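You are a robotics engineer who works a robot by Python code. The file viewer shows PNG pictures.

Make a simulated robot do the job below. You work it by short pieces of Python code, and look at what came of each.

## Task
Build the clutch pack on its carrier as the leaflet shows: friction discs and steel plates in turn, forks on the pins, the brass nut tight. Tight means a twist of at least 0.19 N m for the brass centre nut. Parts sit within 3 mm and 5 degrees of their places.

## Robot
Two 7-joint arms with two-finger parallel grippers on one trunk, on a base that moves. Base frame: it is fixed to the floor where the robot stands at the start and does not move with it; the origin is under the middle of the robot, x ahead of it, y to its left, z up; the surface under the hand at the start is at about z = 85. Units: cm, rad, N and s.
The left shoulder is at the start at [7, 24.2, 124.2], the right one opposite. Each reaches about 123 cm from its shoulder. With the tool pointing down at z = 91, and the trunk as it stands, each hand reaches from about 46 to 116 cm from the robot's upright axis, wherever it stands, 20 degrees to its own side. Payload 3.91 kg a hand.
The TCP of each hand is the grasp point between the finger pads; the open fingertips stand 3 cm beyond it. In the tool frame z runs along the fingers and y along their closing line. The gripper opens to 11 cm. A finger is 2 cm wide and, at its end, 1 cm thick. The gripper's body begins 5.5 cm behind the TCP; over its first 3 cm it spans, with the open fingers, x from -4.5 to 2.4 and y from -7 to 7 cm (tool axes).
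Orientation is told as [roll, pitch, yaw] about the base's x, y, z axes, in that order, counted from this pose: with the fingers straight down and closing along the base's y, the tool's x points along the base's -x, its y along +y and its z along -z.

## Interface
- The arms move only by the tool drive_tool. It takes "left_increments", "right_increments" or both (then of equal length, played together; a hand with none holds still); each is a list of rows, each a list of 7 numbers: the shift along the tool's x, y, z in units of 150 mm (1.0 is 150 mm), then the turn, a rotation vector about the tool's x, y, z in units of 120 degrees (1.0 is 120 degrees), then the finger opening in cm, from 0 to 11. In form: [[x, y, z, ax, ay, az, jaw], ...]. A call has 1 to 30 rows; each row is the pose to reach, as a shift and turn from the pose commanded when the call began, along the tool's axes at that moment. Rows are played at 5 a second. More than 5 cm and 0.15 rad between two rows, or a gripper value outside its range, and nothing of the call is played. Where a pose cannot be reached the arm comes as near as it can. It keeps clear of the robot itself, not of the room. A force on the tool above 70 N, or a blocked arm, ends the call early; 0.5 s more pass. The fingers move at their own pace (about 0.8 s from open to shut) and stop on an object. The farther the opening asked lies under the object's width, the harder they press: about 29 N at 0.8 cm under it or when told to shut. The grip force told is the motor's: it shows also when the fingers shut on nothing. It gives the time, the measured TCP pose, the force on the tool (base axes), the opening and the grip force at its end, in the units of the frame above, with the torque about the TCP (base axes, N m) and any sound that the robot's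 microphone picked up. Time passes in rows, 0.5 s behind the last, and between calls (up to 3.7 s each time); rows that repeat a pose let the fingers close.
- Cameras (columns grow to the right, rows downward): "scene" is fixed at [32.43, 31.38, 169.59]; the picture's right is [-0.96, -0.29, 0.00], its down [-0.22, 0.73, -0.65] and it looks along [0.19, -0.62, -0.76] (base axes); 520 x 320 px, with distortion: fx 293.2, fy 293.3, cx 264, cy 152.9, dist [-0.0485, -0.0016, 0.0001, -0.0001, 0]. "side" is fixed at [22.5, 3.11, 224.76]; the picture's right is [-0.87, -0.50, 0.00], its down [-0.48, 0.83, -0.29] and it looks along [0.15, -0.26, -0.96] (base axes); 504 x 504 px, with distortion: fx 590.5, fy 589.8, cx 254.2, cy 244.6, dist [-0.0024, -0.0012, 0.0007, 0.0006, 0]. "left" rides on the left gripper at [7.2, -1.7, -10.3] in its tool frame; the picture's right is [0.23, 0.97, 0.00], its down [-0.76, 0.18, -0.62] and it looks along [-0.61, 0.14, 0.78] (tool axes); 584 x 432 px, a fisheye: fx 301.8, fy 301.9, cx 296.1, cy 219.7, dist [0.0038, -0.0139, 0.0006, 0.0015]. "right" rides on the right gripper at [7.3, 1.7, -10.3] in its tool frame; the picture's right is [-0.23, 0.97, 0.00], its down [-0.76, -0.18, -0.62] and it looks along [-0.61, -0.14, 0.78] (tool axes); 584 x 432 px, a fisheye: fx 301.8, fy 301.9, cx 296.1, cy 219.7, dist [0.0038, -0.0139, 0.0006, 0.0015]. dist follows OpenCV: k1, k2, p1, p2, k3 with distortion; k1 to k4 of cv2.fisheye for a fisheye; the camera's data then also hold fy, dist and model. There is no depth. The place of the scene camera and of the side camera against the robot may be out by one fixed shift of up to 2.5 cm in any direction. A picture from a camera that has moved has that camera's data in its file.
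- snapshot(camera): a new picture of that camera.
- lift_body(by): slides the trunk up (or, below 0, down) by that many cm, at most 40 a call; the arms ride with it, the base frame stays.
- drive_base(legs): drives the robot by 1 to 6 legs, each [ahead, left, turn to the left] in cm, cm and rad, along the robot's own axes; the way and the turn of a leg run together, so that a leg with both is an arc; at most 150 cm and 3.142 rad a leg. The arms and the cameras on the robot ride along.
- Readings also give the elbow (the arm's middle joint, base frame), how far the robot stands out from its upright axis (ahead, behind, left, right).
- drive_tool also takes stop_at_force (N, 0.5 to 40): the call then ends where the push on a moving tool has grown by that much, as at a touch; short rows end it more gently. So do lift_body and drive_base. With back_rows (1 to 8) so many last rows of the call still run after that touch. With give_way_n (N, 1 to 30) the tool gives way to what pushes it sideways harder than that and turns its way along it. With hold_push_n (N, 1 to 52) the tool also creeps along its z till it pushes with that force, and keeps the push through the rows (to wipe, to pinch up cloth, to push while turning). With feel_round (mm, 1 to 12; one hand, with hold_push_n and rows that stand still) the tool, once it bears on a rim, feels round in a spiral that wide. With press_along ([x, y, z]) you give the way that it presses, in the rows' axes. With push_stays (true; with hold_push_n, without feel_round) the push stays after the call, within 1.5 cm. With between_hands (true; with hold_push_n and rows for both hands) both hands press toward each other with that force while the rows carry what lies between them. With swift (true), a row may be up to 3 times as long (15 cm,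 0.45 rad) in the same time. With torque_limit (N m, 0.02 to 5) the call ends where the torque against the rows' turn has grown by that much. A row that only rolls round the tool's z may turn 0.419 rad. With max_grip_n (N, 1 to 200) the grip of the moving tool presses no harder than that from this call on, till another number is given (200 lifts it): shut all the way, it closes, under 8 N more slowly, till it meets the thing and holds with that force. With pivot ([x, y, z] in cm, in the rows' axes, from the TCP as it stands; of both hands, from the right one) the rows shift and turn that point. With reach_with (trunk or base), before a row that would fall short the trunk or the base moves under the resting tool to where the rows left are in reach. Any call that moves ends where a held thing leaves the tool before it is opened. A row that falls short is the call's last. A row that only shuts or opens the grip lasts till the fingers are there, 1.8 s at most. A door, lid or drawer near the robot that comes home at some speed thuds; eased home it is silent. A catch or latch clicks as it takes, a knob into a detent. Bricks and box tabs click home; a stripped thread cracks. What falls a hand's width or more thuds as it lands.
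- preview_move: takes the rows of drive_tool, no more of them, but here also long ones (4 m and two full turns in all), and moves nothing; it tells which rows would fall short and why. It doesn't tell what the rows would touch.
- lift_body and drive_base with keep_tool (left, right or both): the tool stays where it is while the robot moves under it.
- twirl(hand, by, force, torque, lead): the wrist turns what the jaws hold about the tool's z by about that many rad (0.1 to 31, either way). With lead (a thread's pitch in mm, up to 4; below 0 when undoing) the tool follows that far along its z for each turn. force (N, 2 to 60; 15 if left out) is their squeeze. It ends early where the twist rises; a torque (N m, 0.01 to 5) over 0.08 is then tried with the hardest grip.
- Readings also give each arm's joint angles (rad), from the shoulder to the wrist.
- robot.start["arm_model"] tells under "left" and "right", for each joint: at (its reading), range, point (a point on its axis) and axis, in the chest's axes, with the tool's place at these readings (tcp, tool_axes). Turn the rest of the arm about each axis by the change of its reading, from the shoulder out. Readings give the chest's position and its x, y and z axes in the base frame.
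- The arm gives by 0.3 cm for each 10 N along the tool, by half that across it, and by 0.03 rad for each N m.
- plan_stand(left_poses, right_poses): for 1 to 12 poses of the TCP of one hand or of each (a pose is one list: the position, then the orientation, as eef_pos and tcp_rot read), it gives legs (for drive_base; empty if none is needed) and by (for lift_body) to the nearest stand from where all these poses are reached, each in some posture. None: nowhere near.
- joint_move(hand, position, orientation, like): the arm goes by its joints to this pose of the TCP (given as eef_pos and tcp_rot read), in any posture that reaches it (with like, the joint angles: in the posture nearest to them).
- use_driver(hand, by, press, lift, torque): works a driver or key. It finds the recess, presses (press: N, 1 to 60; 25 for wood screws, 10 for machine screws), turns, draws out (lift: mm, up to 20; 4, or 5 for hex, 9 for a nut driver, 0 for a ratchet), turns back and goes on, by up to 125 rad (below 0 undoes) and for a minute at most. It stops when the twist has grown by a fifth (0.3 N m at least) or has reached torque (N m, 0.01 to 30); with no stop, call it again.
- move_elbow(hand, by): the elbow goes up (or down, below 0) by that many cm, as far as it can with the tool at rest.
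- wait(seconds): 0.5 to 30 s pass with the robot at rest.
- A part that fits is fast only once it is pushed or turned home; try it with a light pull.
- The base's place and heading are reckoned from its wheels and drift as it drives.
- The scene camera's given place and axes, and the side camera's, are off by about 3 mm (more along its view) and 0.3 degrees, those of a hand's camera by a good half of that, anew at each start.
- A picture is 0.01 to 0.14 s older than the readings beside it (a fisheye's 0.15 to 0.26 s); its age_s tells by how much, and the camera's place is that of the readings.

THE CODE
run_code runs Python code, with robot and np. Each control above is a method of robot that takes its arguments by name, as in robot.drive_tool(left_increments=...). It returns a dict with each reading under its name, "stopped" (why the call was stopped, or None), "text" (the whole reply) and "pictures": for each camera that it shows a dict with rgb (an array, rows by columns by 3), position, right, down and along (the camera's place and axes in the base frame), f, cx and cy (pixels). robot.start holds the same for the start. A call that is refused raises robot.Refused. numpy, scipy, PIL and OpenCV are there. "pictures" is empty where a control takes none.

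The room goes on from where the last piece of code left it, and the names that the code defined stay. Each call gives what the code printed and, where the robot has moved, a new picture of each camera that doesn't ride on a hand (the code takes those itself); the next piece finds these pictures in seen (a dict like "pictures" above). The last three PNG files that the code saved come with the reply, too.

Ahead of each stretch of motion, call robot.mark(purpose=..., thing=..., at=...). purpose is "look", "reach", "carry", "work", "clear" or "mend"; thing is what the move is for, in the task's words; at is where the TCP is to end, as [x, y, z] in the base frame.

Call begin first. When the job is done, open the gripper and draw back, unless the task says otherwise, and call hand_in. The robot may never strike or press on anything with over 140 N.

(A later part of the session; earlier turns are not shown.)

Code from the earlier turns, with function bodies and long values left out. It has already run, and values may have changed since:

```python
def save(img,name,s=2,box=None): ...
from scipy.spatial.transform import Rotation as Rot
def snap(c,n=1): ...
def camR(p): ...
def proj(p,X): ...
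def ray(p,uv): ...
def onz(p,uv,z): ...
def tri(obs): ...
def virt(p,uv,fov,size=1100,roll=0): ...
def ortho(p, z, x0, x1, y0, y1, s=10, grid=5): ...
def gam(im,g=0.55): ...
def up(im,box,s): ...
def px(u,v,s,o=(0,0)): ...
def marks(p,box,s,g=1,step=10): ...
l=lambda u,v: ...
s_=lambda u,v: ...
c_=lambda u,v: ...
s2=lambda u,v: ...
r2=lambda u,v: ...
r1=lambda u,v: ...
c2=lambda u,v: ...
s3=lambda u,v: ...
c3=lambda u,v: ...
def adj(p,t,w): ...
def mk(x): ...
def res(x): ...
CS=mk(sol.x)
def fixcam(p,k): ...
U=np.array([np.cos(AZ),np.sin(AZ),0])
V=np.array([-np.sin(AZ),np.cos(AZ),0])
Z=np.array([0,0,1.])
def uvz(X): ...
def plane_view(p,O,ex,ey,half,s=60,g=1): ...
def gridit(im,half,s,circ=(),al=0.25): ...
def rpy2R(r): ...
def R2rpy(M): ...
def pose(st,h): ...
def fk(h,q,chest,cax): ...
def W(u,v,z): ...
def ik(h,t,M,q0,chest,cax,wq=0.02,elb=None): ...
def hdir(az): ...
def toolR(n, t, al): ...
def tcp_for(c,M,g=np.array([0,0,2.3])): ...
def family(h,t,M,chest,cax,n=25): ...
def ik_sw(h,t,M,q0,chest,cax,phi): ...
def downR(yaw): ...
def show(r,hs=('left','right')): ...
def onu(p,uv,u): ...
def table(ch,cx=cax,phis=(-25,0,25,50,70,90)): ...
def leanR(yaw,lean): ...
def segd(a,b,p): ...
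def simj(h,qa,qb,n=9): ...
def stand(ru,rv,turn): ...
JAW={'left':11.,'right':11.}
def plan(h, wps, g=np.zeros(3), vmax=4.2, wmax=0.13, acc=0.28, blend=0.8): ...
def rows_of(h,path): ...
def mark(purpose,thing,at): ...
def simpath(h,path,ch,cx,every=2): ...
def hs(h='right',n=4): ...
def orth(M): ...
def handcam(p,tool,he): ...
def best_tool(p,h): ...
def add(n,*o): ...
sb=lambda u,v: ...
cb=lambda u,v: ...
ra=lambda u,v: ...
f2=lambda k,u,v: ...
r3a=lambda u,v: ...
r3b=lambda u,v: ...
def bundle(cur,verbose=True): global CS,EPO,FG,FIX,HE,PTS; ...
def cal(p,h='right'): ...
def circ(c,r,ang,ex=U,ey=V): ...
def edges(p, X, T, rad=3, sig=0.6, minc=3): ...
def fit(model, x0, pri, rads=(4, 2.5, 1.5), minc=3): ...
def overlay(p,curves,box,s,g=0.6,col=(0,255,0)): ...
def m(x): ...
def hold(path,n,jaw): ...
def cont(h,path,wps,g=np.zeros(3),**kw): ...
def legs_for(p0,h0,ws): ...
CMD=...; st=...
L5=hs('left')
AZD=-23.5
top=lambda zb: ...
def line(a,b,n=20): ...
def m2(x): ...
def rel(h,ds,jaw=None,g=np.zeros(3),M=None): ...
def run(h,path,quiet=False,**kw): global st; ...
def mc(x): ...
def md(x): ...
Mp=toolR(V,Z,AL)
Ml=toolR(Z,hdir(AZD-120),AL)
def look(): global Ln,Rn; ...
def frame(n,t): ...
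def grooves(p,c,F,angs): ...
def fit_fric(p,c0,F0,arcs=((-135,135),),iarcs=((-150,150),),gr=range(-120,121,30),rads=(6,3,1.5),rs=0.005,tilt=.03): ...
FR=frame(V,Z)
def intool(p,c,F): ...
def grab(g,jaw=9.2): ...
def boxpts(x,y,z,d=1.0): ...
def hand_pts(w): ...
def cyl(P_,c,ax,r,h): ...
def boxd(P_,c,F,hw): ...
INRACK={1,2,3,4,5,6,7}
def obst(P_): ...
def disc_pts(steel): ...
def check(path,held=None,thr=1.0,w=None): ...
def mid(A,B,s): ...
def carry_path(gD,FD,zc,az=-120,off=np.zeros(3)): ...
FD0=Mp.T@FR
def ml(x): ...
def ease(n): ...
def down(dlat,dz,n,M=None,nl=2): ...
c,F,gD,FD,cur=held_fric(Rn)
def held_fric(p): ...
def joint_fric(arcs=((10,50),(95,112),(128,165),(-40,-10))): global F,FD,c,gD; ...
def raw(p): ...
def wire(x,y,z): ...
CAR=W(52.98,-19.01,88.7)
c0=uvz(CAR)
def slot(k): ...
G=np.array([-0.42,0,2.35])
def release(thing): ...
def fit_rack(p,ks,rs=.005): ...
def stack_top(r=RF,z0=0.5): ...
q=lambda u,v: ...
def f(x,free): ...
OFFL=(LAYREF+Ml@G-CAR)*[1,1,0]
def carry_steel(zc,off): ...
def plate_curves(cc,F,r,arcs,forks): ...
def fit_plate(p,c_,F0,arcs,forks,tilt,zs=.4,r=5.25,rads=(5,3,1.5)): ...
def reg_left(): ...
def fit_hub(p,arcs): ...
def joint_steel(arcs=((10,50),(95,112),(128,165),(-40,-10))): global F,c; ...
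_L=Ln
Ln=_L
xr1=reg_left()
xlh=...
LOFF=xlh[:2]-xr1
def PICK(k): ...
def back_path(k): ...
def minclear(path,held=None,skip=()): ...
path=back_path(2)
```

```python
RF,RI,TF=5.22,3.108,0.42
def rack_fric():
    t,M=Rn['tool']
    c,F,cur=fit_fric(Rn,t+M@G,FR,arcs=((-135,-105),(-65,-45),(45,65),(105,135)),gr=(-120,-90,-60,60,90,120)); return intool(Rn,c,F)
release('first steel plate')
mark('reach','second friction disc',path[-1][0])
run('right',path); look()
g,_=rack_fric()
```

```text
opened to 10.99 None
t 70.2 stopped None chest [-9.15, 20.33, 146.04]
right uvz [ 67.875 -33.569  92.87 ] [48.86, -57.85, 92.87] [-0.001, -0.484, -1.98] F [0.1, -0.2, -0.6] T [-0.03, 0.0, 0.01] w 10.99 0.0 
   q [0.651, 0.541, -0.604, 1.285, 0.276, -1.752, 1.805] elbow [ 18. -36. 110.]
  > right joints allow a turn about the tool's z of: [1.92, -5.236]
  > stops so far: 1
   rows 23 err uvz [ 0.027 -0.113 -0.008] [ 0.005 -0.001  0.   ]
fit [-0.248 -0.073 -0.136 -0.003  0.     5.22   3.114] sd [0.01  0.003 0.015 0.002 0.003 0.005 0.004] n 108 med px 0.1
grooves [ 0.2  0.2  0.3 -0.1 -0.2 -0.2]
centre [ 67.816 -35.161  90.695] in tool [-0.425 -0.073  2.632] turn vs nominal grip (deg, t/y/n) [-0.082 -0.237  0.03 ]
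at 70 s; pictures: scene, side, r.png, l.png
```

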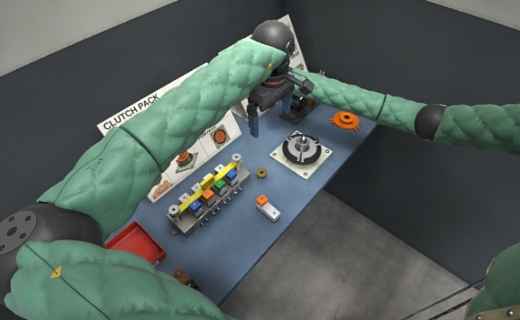

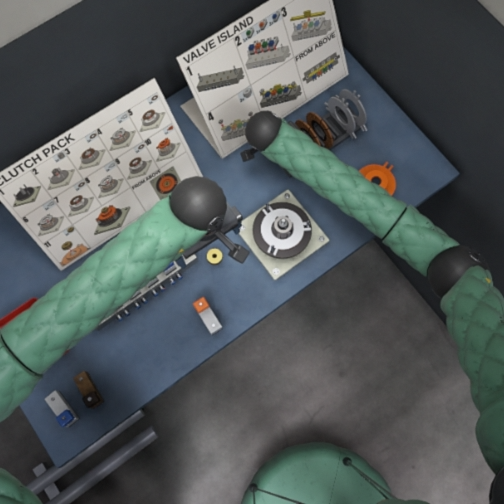

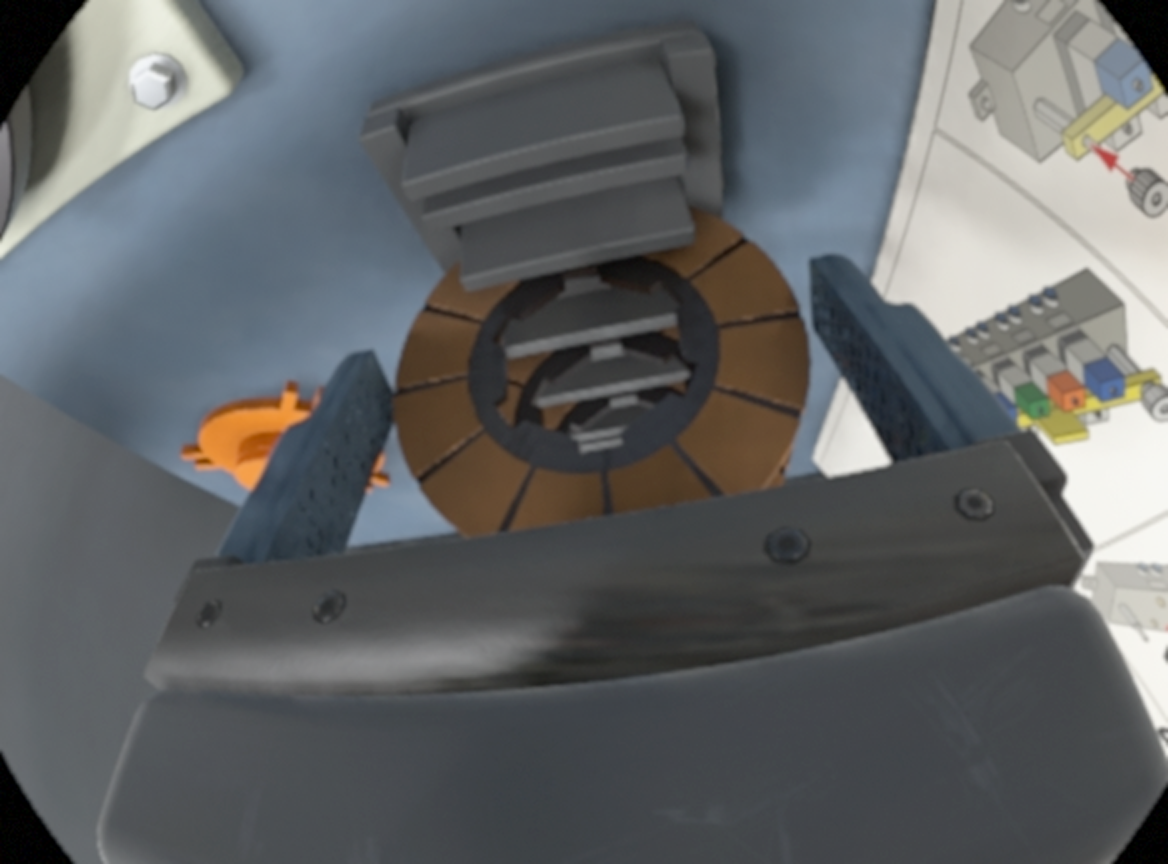

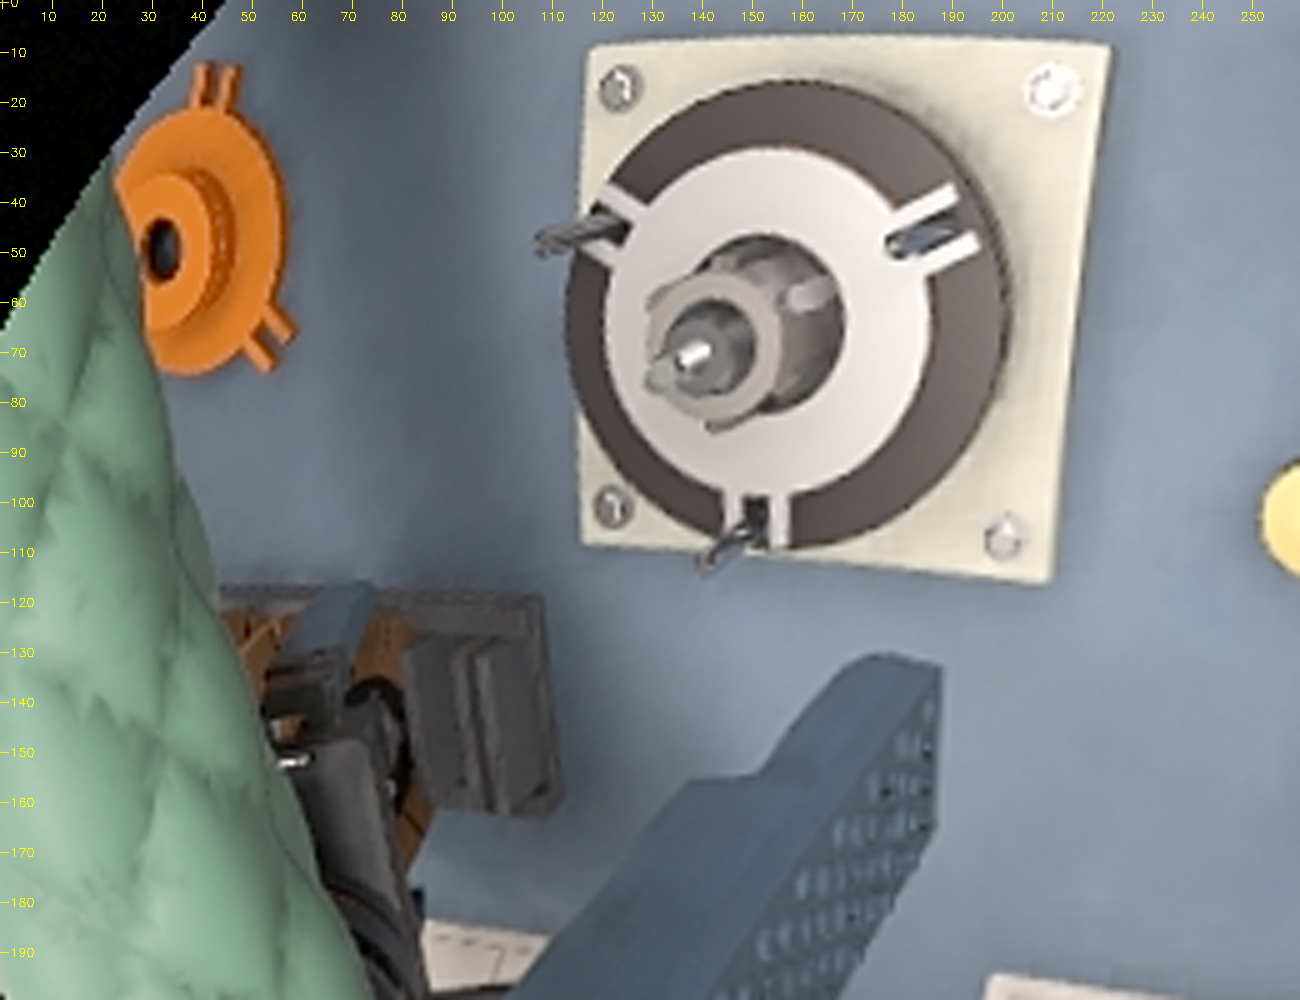

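```python
GT=np.array([-0.42,-0.03,2.47]); GM=GT.copy()
def close_on(g):
    d=CMD['right'][1]@(g-GT)
    path=rel('right',[d]) if np.linalg.norm(d)>0.12 else []
    run('right',path+rel('right',[d if path else 0*d],jaw=9.2),quiet=True)
    print('grip',st['right_width'],st['right_grip_force'],st['right_contact_force'],st['stopped'])
    assert 10.1<st['right_width']<10.45 and st['right_grip_force']>20
def carry_fric(zc,off):
    t0,M0=CMD['right']; c=t0+M0@G; j=JAW['right']; e=CAR+off
    return plan('right',[(c+4.2*Z,M0,j,0.35),(c+5.8*Z-0.8*U+0.5*V,mid(M0,Ml,0.03),j,0.7),(0.5*(c+e)*[1,1,0]+100*Z-0.5*U,mid(M0,Ml,0.57),j),(e+8.9*Z,Ml,j),(e+zc*Z,Ml,j,0.28)],G,blend=0.55)
def joint_fric(arcs=((10,50),(95,112),(128,165),(-40,-10))):
    global c,F,gD,FD
    c,F,gD,FD,cur=held_fric(Rn)
    xh,cur2=fit_hub(Rn,arcs)
    mlh=lambda x:[(Ln,circ(W(*x[:3]),x[3],np.r_[a:b:5])) for a,b in ((10,50),(-45,-10),(-110,-85),(-170,-130))]
    xlh=fit(mlh,[c0[0],c0[1],92.48,2.08],[.3,.3,.002,.01],(3,1.5))
    xl2=fit(ml,uvz(c),[.3,.3,.3],(3,1.5))
    Rr=adj(Rn,CAR+3.78*Z-W(*xh[:3]),[0,0,0]); Lr=adj(Ln,CAR+3.78*Z-W(*xlh[:3]),[0,0,0])
    X,e=tri([(Rr,proj(Rn,c+TF/2*Z)),(Lr,proj(Ln,W(*xl2)+TF/2*Z))]); o=uvz(X-TF/2*Z-CAR)
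    print('DISC rel carrier',o,e,' right only',uvz(c-W(*xh[:3]))+[0,0,3.78],'left only',xl2-xlh[:3]+[0,0,3.78],'az',np.degrees(np.arctan2(F[:,0]@V,F[:,0]@U)),'n',uvz(F[:,2]))
    tips=[line(circ(W(*xh[:3]),2.1,a),circ(W(*xh[:3]),2.5,a),4) for a in range(0,360,60)]
    save(np.hstack([overlay(Rn,cur+cur2+tips,(230,110,365,245),5,0.8),overlay(Ln,[X for _,X in ml(xl2)+mlh(xlh)],(103,33,178,108),9,0.8)]),'a.png',1)
    return o
stack_top(5.24,.75)
close_on(g); INRACK.discard(2)
path=carry_fric(4.55,OFFL+W(-0.02,0,0)); assert minclear(path,disc_pts(False),('held-rack','held-table'))>0.4
mark('carry','second friction disc',tcp_for(CAR+1.7*Z,Ml,G))
run('right',path); look(); o=joint_fric()
```

```text
fit [ 52.875 -19.098  88.7     7.172] sd [0.013 0.016 0.002 0.009] n 48 med px 0.09
fit [ 52.857 -19.101  89.434   5.245] sd [0.018 0.035 0.073 0.016] n 36 med px 0.05
top of stack above flange 0.7341087311669838 [-0.017 -0.003]
grip 10.25 29.0 [0.2, -1.1, 0.4] None
23 {'held-shaft': (0.9, 20), 'held-pins': (0.47, 22), 'held-hub': (0.63, 22)}
t 75.8 stopped None chest [-9.33, 20.6, 146.02]
right uvz [ 51.921 -20.627  94.69 ] [39.39, -39.62, 94.69] [-0.004, 1.075, -2.51] F [-0.1, 0.0, -0.5] T [-0.03, 0.03, 0.02] w 10.25 28.3 
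   q [0.091, 0.19, 0.276, 1.723, 1.197, -1.501, 1.934] elbow [ -4. -21.  94.]
  > right joints allow a turn about the tool's z of: [1.222, -4.887]
  > stops so far: 1
   rows 23 err uvz [ 0.01  -0.096 -0.034] [-0.003  0.007 -0.002]
fit [ 0.133 -0.002  0.115 -0.005 -0.003  5.22   3.112] sd [0.01  0.003 0.015 0.001 0.002 0.005 0.004] n 153 med px 0.1
grooves [-0.1 -0.3 -0.3 -0.5  0.3  0.3  0.2  0.1 -0. ]
centre [ 52.836 -19.037  93.295] in tool [-0.381 -0.032  2.299] turn vs nominal grip (deg, t/y/n) [-0.285 -0.197 -0.   ]
fit [ 53.026 -18.855  92.469   2.072   0.457   1.064] sd [0.007 0.019 0.027 0.005 0.005 0.006] n 77 med px 0.19
fit [ 52.867 -19.113  92.48    2.074] sd [0.013 0.019 0.002 0.008] n 28 med px 0.09
fit [ 52.637 -19.113  93.493] sd [0.013 0.027 0.047] n 101 med px 0.06
DISC rel carrier [-0.173 -0.135  4.53 ] [array([ 0., -0.]), array([ 0., -0.])]  right only [-0.19  -0.182  4.606] left only [-0.23   0.     4.793] az -120.1737202527104 n [0.011 0.004 1.   ]
at 76 s; pictures: scene, side, r.png, l.png, a.png
```

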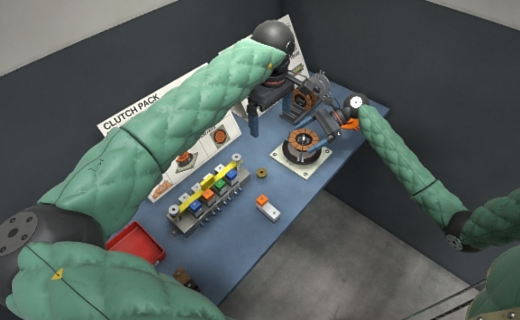

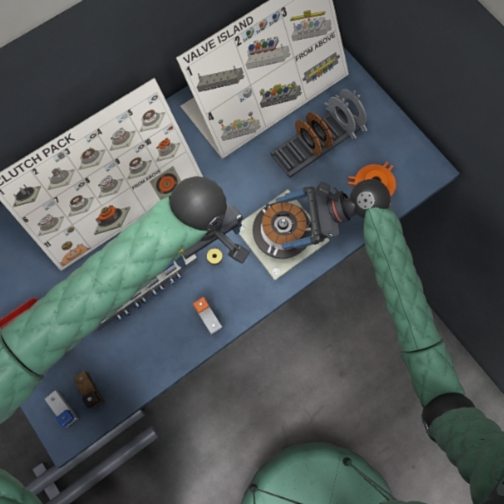

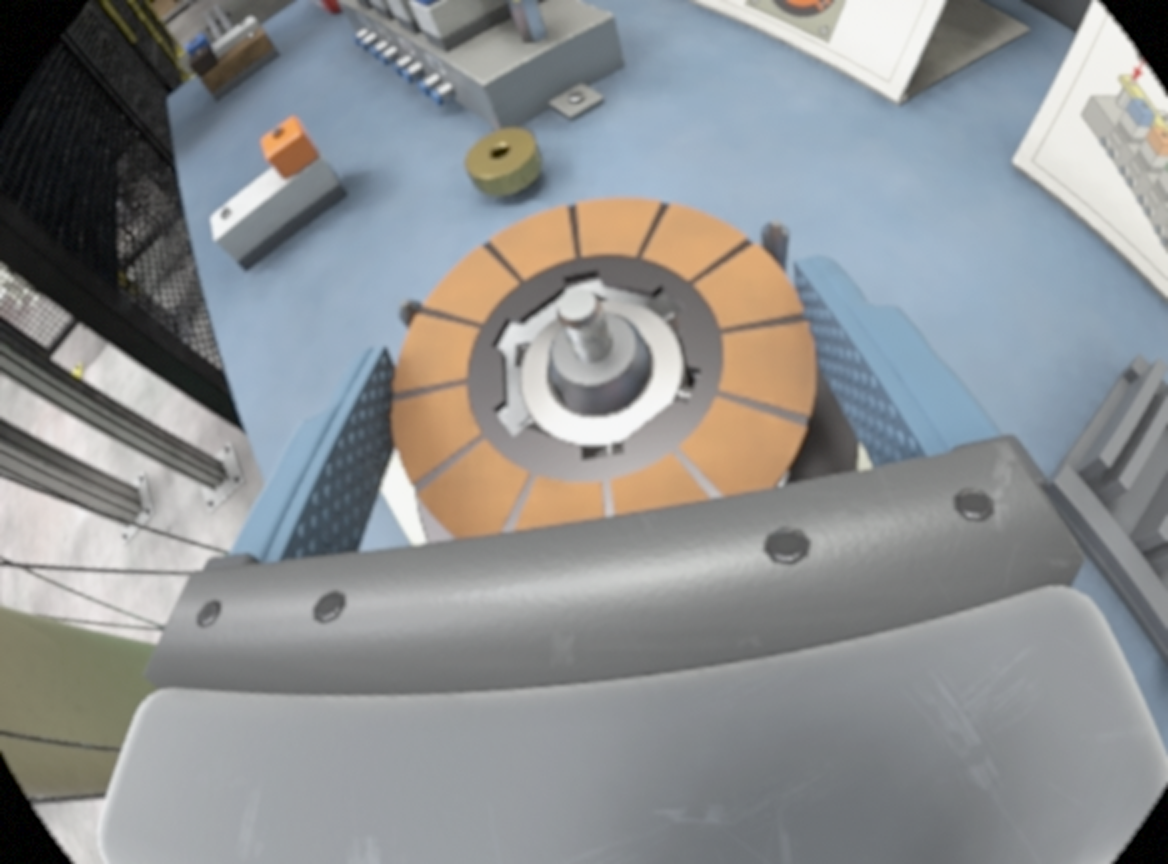

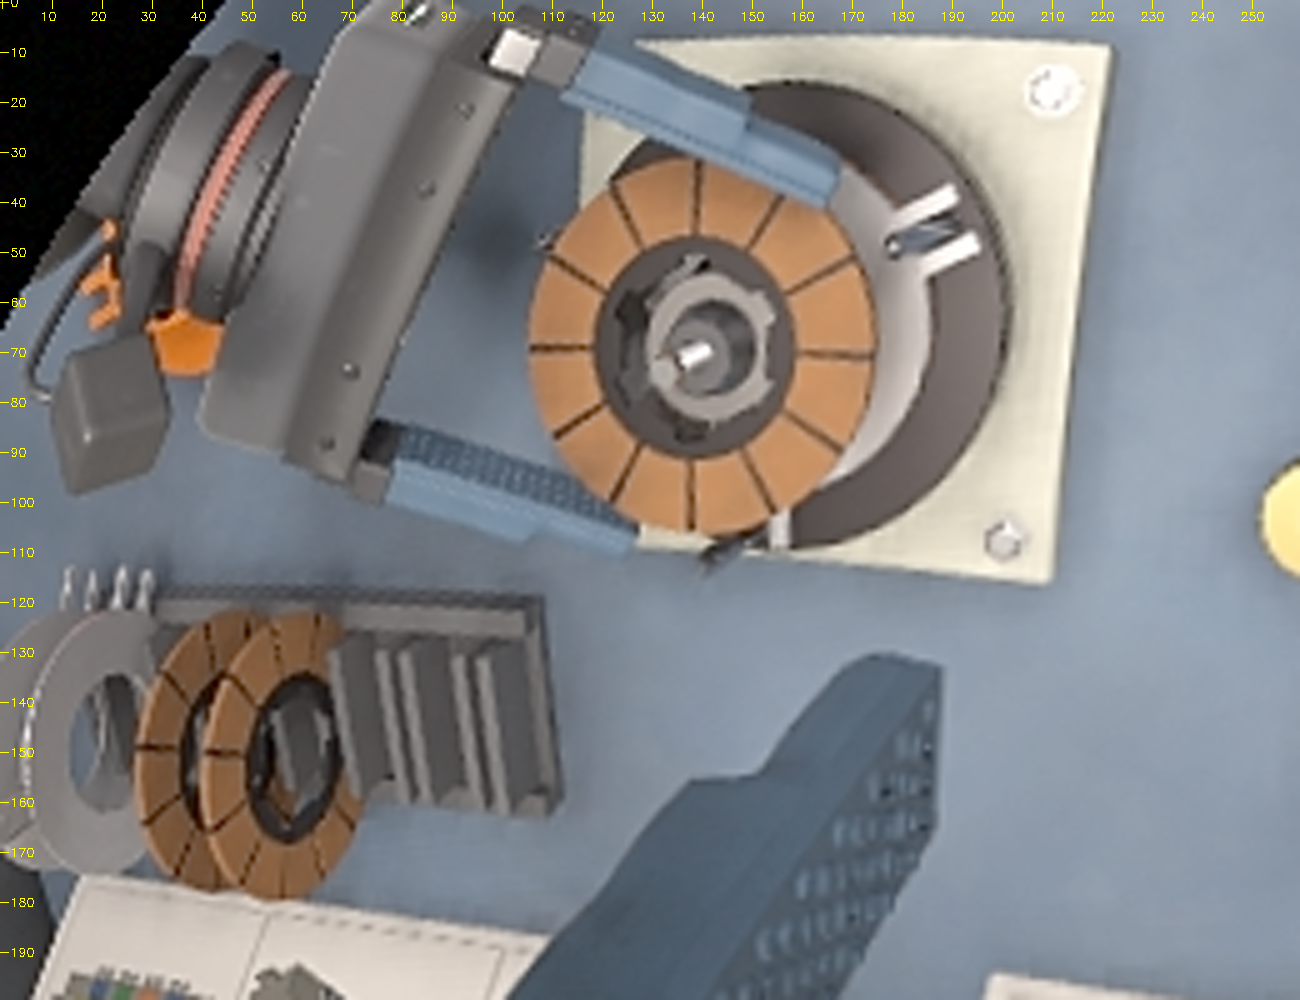

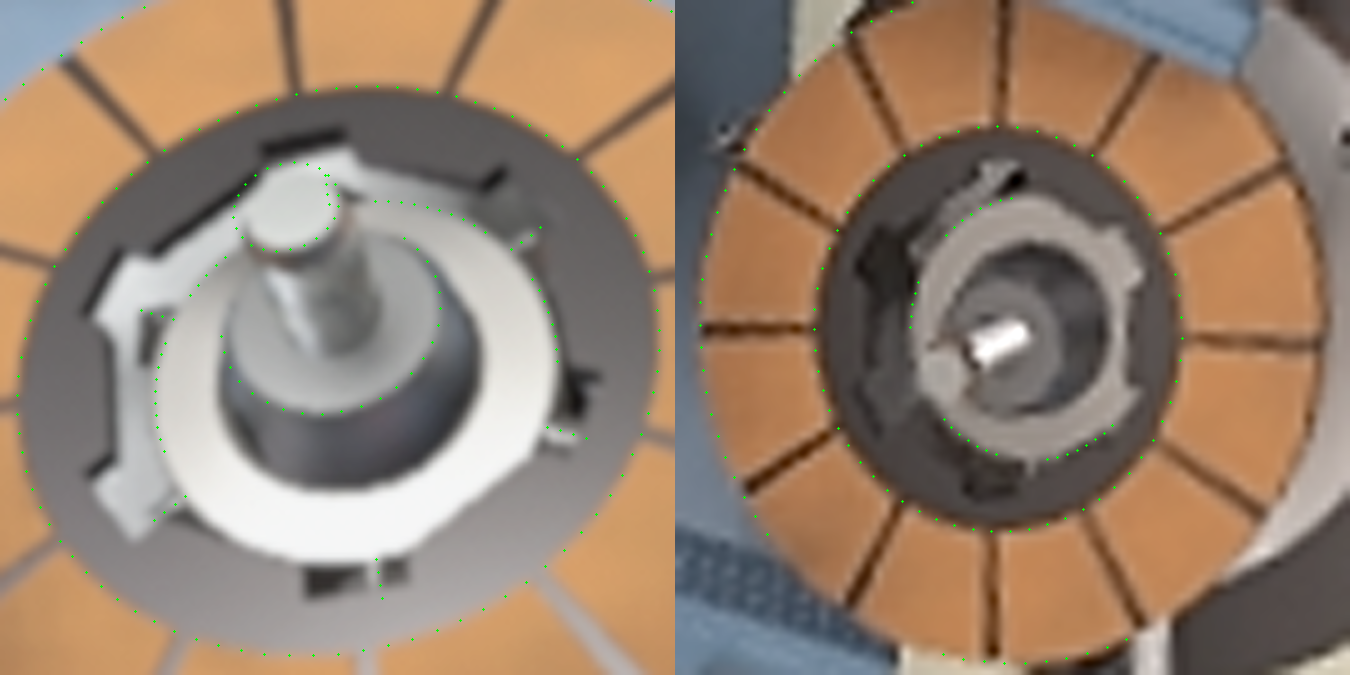

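```python
def insert(o,zt,n=10):
    d=W(-o[0],-o[1],0); dz=o[2]-zt
    run('right',rel('right',[0.8*d-0.03*Z])+down(d,dz,n,nl=1),stop_at_force=6); look()
insert(o+[-.01,.015,0],1.75)
o=joint_fric(((10,50),(130,170),(190,230),(310,350)))
```

```text
t 77.5 stopped stopped in row 6 (right hand): the force on the tool changed by as much as was asked; the commanded pose now lies on the row's line, as far along as the tool got chest [-9.3, 20.57, 146.01]
right uvz [ 52.264 -20.587  94.06 ] [39.72, -39.72, 94.06] [-0.008, 1.088, -2.514] F [0.4, -0.4, -0.4] T [0.02, 0.0, -0.03] w 10.25 28.8 
   q [0.093, 0.187, 0.274, 1.709, 1.203, -1.494, 1.92] elbow [ -4. -20.  94.]
  > right joints allow a turn about the tool's z of: [1.222, -4.887]
  > stops so far: 1
  > stopped in row 6 (right hand): the force on the tool changed by as much as was asked; the commanded pose now lies on the row's line, as far along as the tool got
   rows 11 err uvz [ 0.17  -0.177  2.116] [ 0.006 -0.003 -0.002]
fit [ 0.131 -0.     0.117 -0.006 -0.007  5.22   3.114] sd [0.01  0.003 0.016 0.001 0.002 0.005 0.004] n 153 med px 0.1
grooves [-0.1 -0.2 -0.4 -0.6  0.3  0.4  0.3  0.2  0.1]
centre [ 53.154 -18.96   92.677] in tool [-0.378 -0.03   2.299] turn vs nominal grip (deg, t/y/n) [-0.346 -0.421  0.1  ]
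fit [ 53.071 -18.904  92.425   2.081   0.425   1.044] sd [0.006 0.018 0.025 0.006 0.004 0.006] n 85 med px 0.19
fit [ 52.887 -19.123  92.48    2.087] sd [0.013 0.018 0.002 0.008] n 28 med px 0.08
fit [ 52.952 -18.971  92.955] sd [0.013 0.028 0.049] n 101 med px 0.07
DISC rel carrier [ 0.118 -0.001  3.95 ] [array([ 0.3, -0.3]), array([ 0. , -0.1])]  right only [ 0.083 -0.056  4.033] left only [0.065 0.152 4.255] az -120.04479326553945 n [ 0.009 -0.003  1.   ]
at 78 s; pictures: scene, side, r.png, l.png, a.png
```

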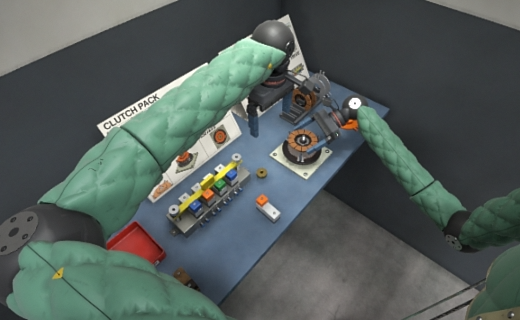

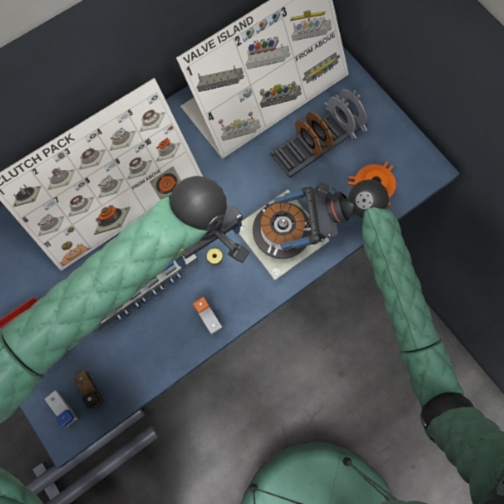

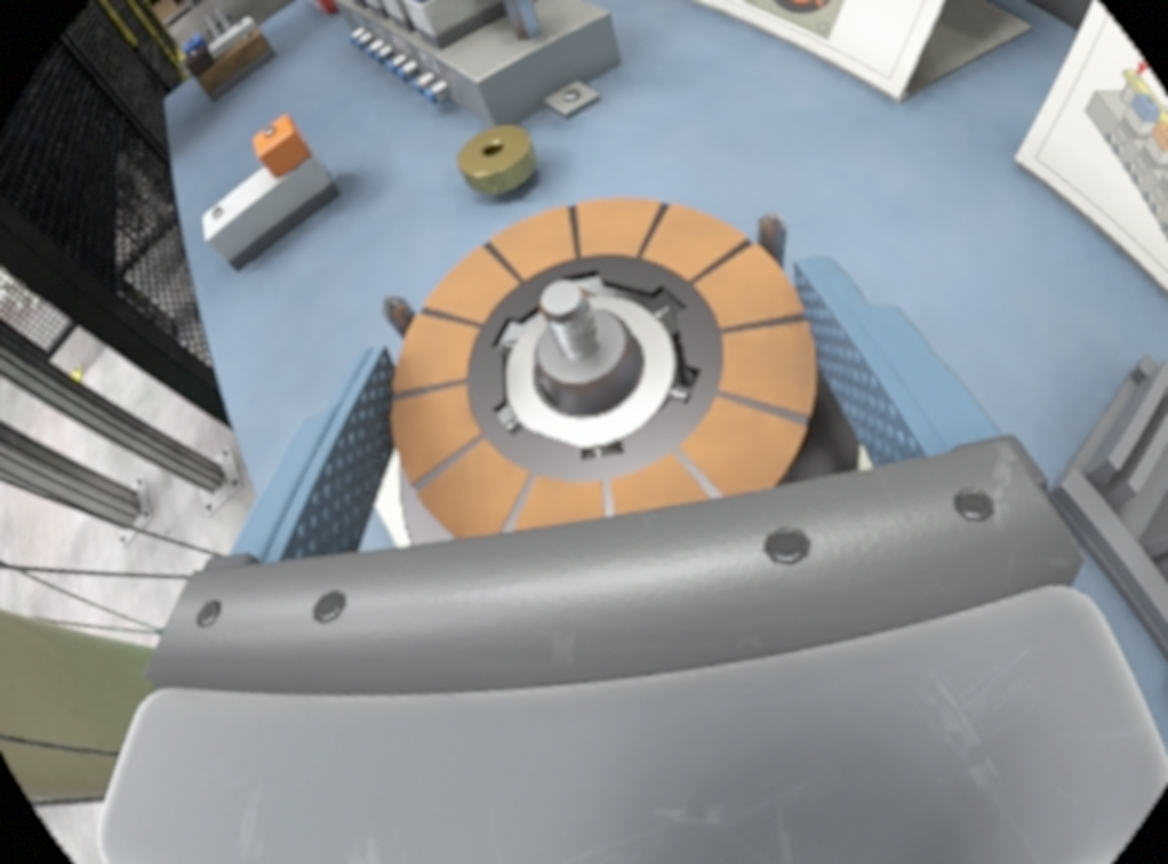

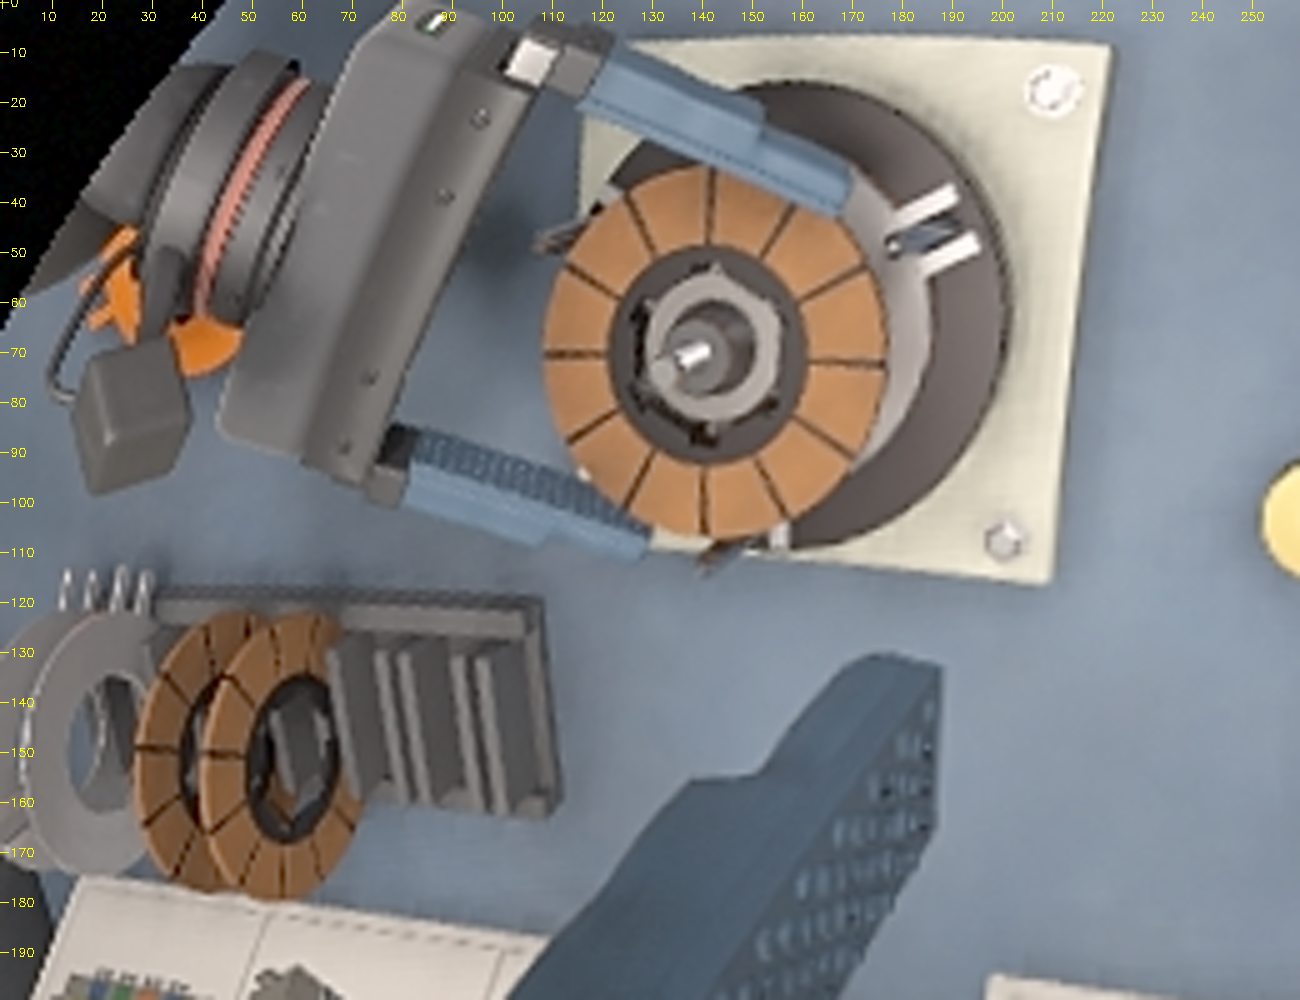

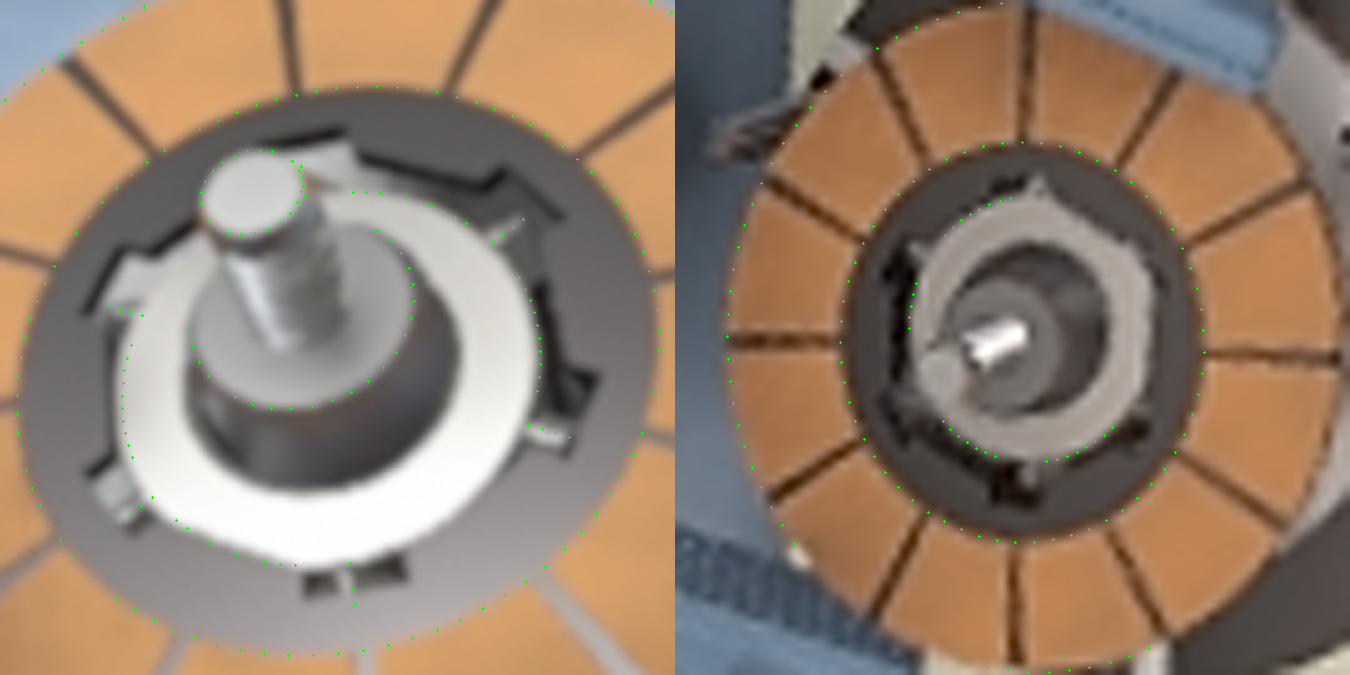

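```python
d=W(-0.13,0.0,0)
run('right',rel('right',[d+0.03*Z])+down(d,2.2,9,nl=1),stop_at_force=6); look()
o=joint_fric(((10,50),(130,170),(190,230),(310,350))); print(uvz(CMD['right'][0]))
```

```text
t 79.7 stopped None chest [-9.35, 20.63, 146.03]
right uvz [ 52.023 -20.485  92.08 ] [39.54, -39.53, 92.08] [0.007, 1.088, -2.5] F [-0.8, 1.7, 4.7] T [-0.08, -0.17, 0.02] w 10.25 28.9 
   q [0.082, 0.182, 0.272, 1.679, 1.203, -1.473, 1.876] elbow [ -4. -20.  94.]
  > right joints allow a turn about the tool's z of: [1.222, -4.887]
  > stops so far: 1
   rows 10 err uvz [ 0.059 -0.074  0.22 ] [ 0.001 -0.007 -0.002]
fit [ 0.13   0.003  0.121 -0.001 -0.007  5.22   3.118] sd [0.009 0.003 0.015 0.002 0.002 0.005 0.004] n 142 med px 0.17
grooves [-0.  -0.3 -0.5 -0.7  0.2  0.2  0.1  0.1  0.4]
centre [ 52.92  -18.889  90.667] in tool [-0.375 -0.027  2.298] turn vs nominal grip (deg, t/y/n) [-0.079 -0.384  0.1  ]
fit [ 52.991 -18.833  92.431   2.127   0.418   1.044] sd [0.006 0.017 0.02  0.005 0.004 0.006] n 85 med px 0.22
fit [ 52.843 -19.041  92.48    2.09 ] sd [0.013 0.018 0.002 0.008] n 28 med px 0.09
fit [ 52.757 -18.912  90.815] sd [0.013 0.028 0.053] n 100 med px 0.11
DISC rel carrier [-0.042  0.022  1.891] [array([ 0.1, -0.1]), array([ 0., -0.])]  right only [-0.072 -0.056  2.016] left only [-0.086  0.128  2.115] az -119.98904432593612 n [-0.001  0.001  1.   ]
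[ 51.964 -20.411  91.86 ]
at 80 s; pictures: scene, side, r.png, l.png, a.png
```

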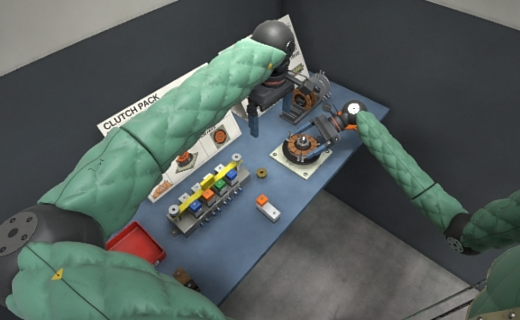

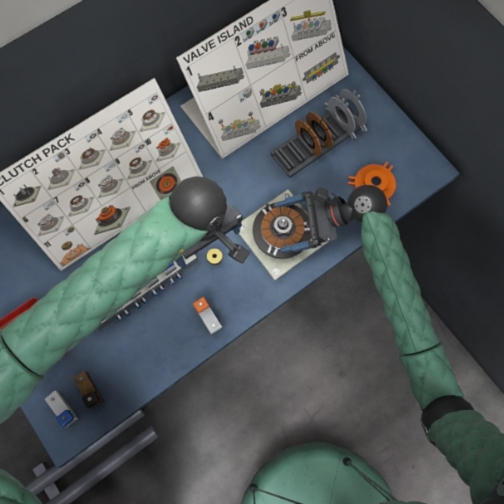

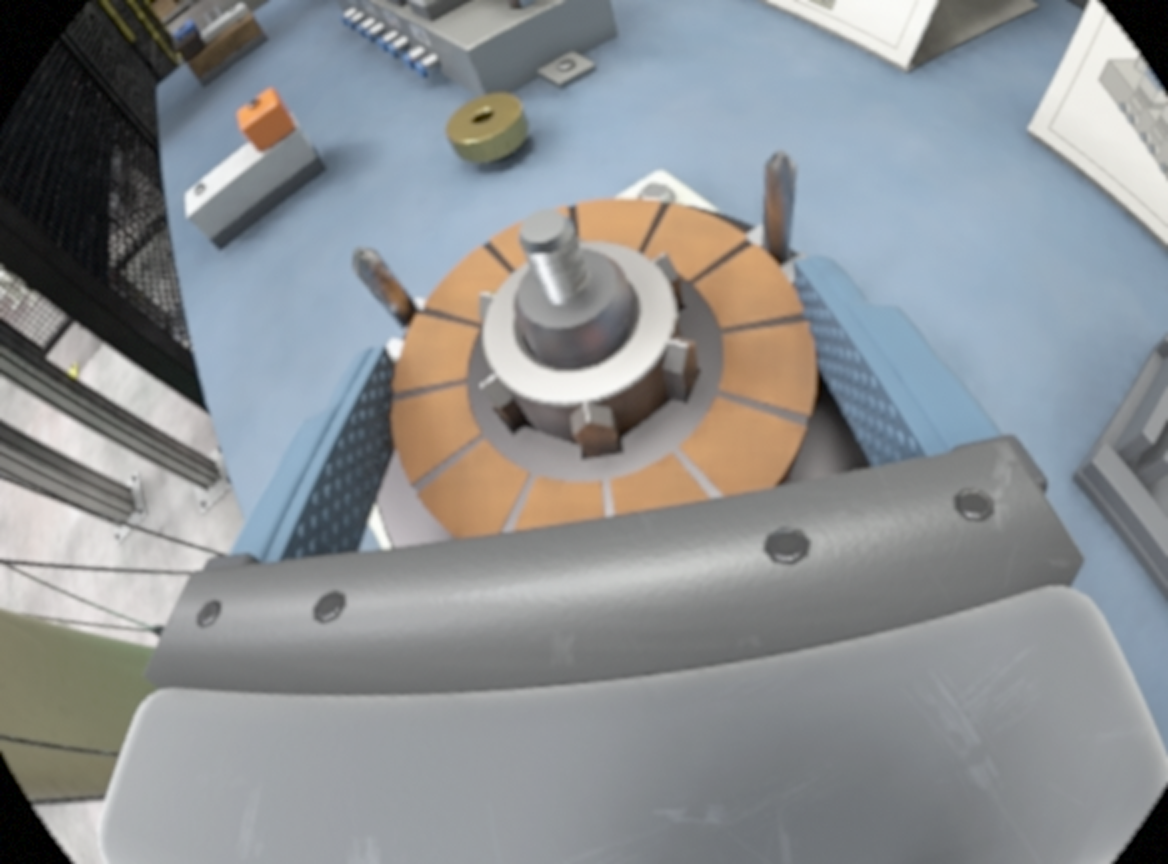

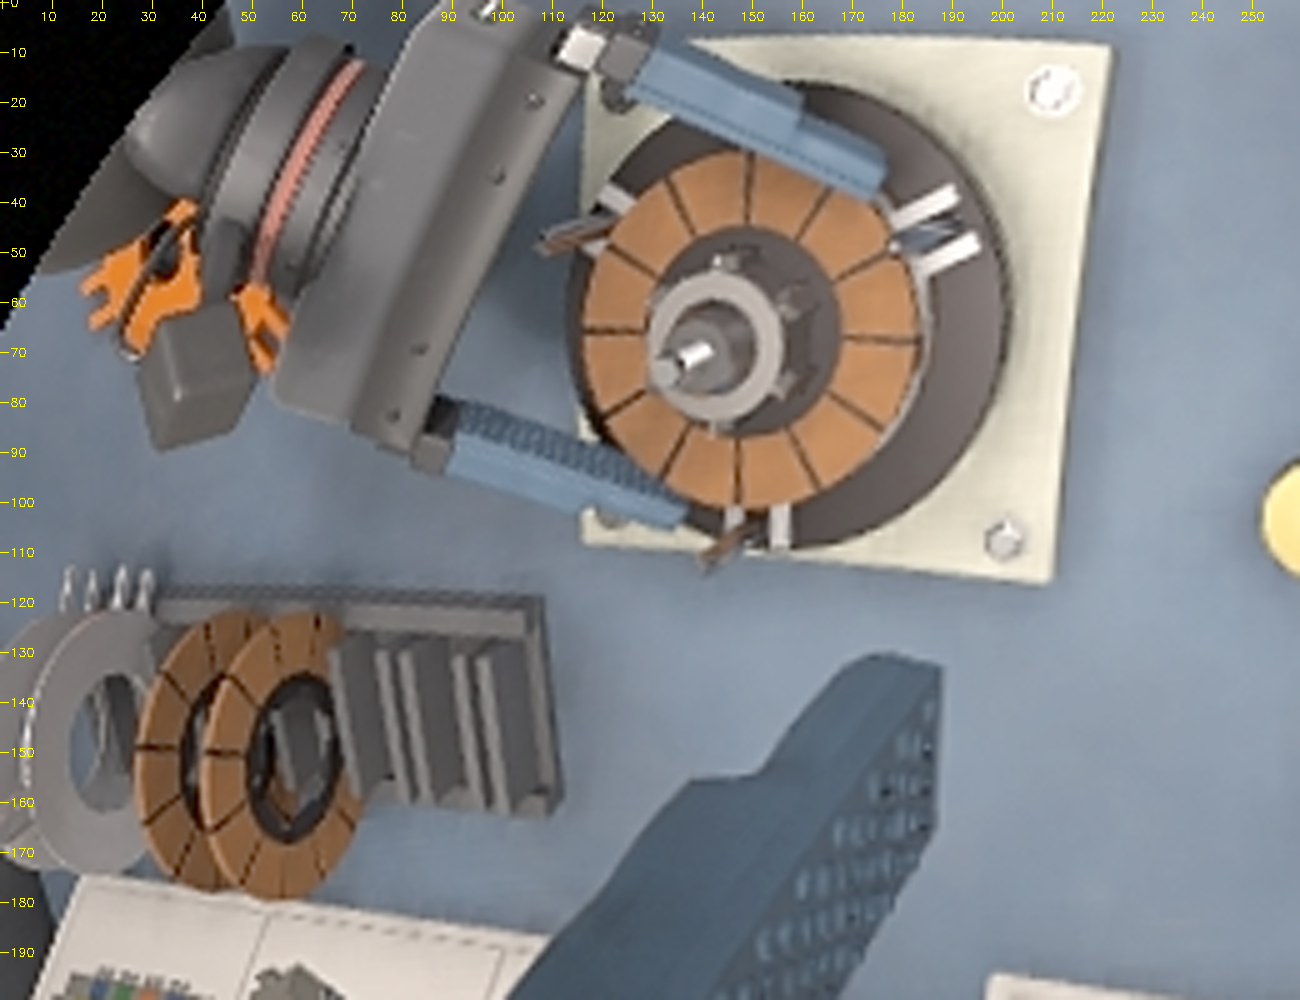

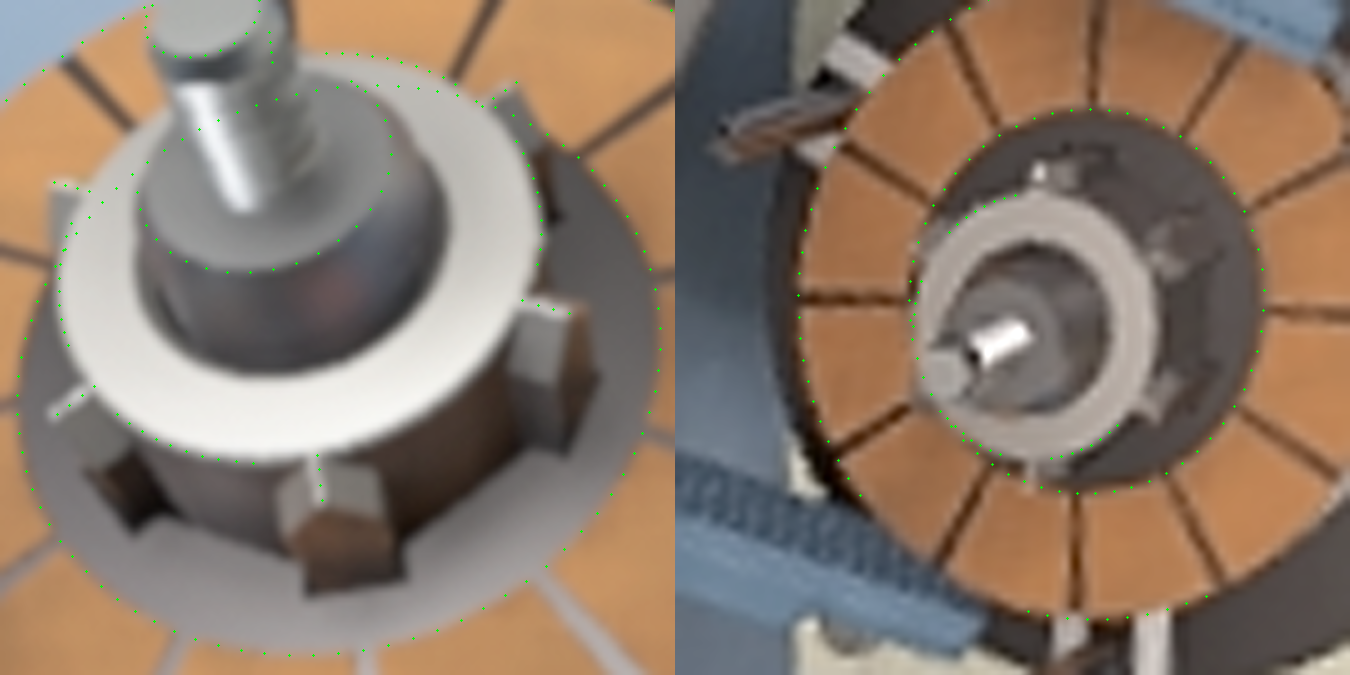

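```python
STACK=1.17
path=back_path(6); assert minclear(path,skip=('fing-stack',))>0.3
release('second friction disc')
mark('reach','second steel plate',path[-1][0])
run('right',path); look(); stack_top(5.22,1.17)
t,M=Rn['tool']
save(overlay(Rn,plate_curves(t+M@GT+.15*V,FR,5.24,((0,360),),(0,120,240)),(150,60,450,280),4,0.7),'a.png',1)
```

```text
23 {'fing-flange': (1.0, 0), 'fing-pins': (1.32, 0), 'body-pins': (0.89, 0), 'fing-d6': (0.36, 20), 'body-d4': (1.13, 22)}
opened to 10.97 None
t 86.0 stopped None chest [-9.26, 20.32, 146.02]
right uvz [ 67.75  -47.876  92.85 ] [43.04, -70.92, 92.85] [0.001, -0.488, -1.978] F [-0.6, -0.8, 0.2] T [0.0, 0.02, 0.04] w 10.97 0.0 
   q [0.665, 0.642, -0.545, 1.155, 0.318, -1.613, 1.66] elbow [ 17. -41. 113.]
  > right joints allow a turn about the tool's z of: [2.094, -5.061]
  > stops so far: 1
   rows 23 err uvz [-0.05  -0.02  -0.028] [ 0.    -0.001  0.003]
fit [ 52.887 -19.074  88.7     7.171] sd [0.012 0.016 0.002 0.009] n 48 med px 0.08
fit [ 52.862 -19.066  89.832   5.237] sd [0.019 0.035 0.073 0.016] n 38 med px 0.1
top of stack above flange 1.1317135767133095 [-0.025  0.008]
at 86 s; pictures: scene, side, r.png, l.png, a.png
```

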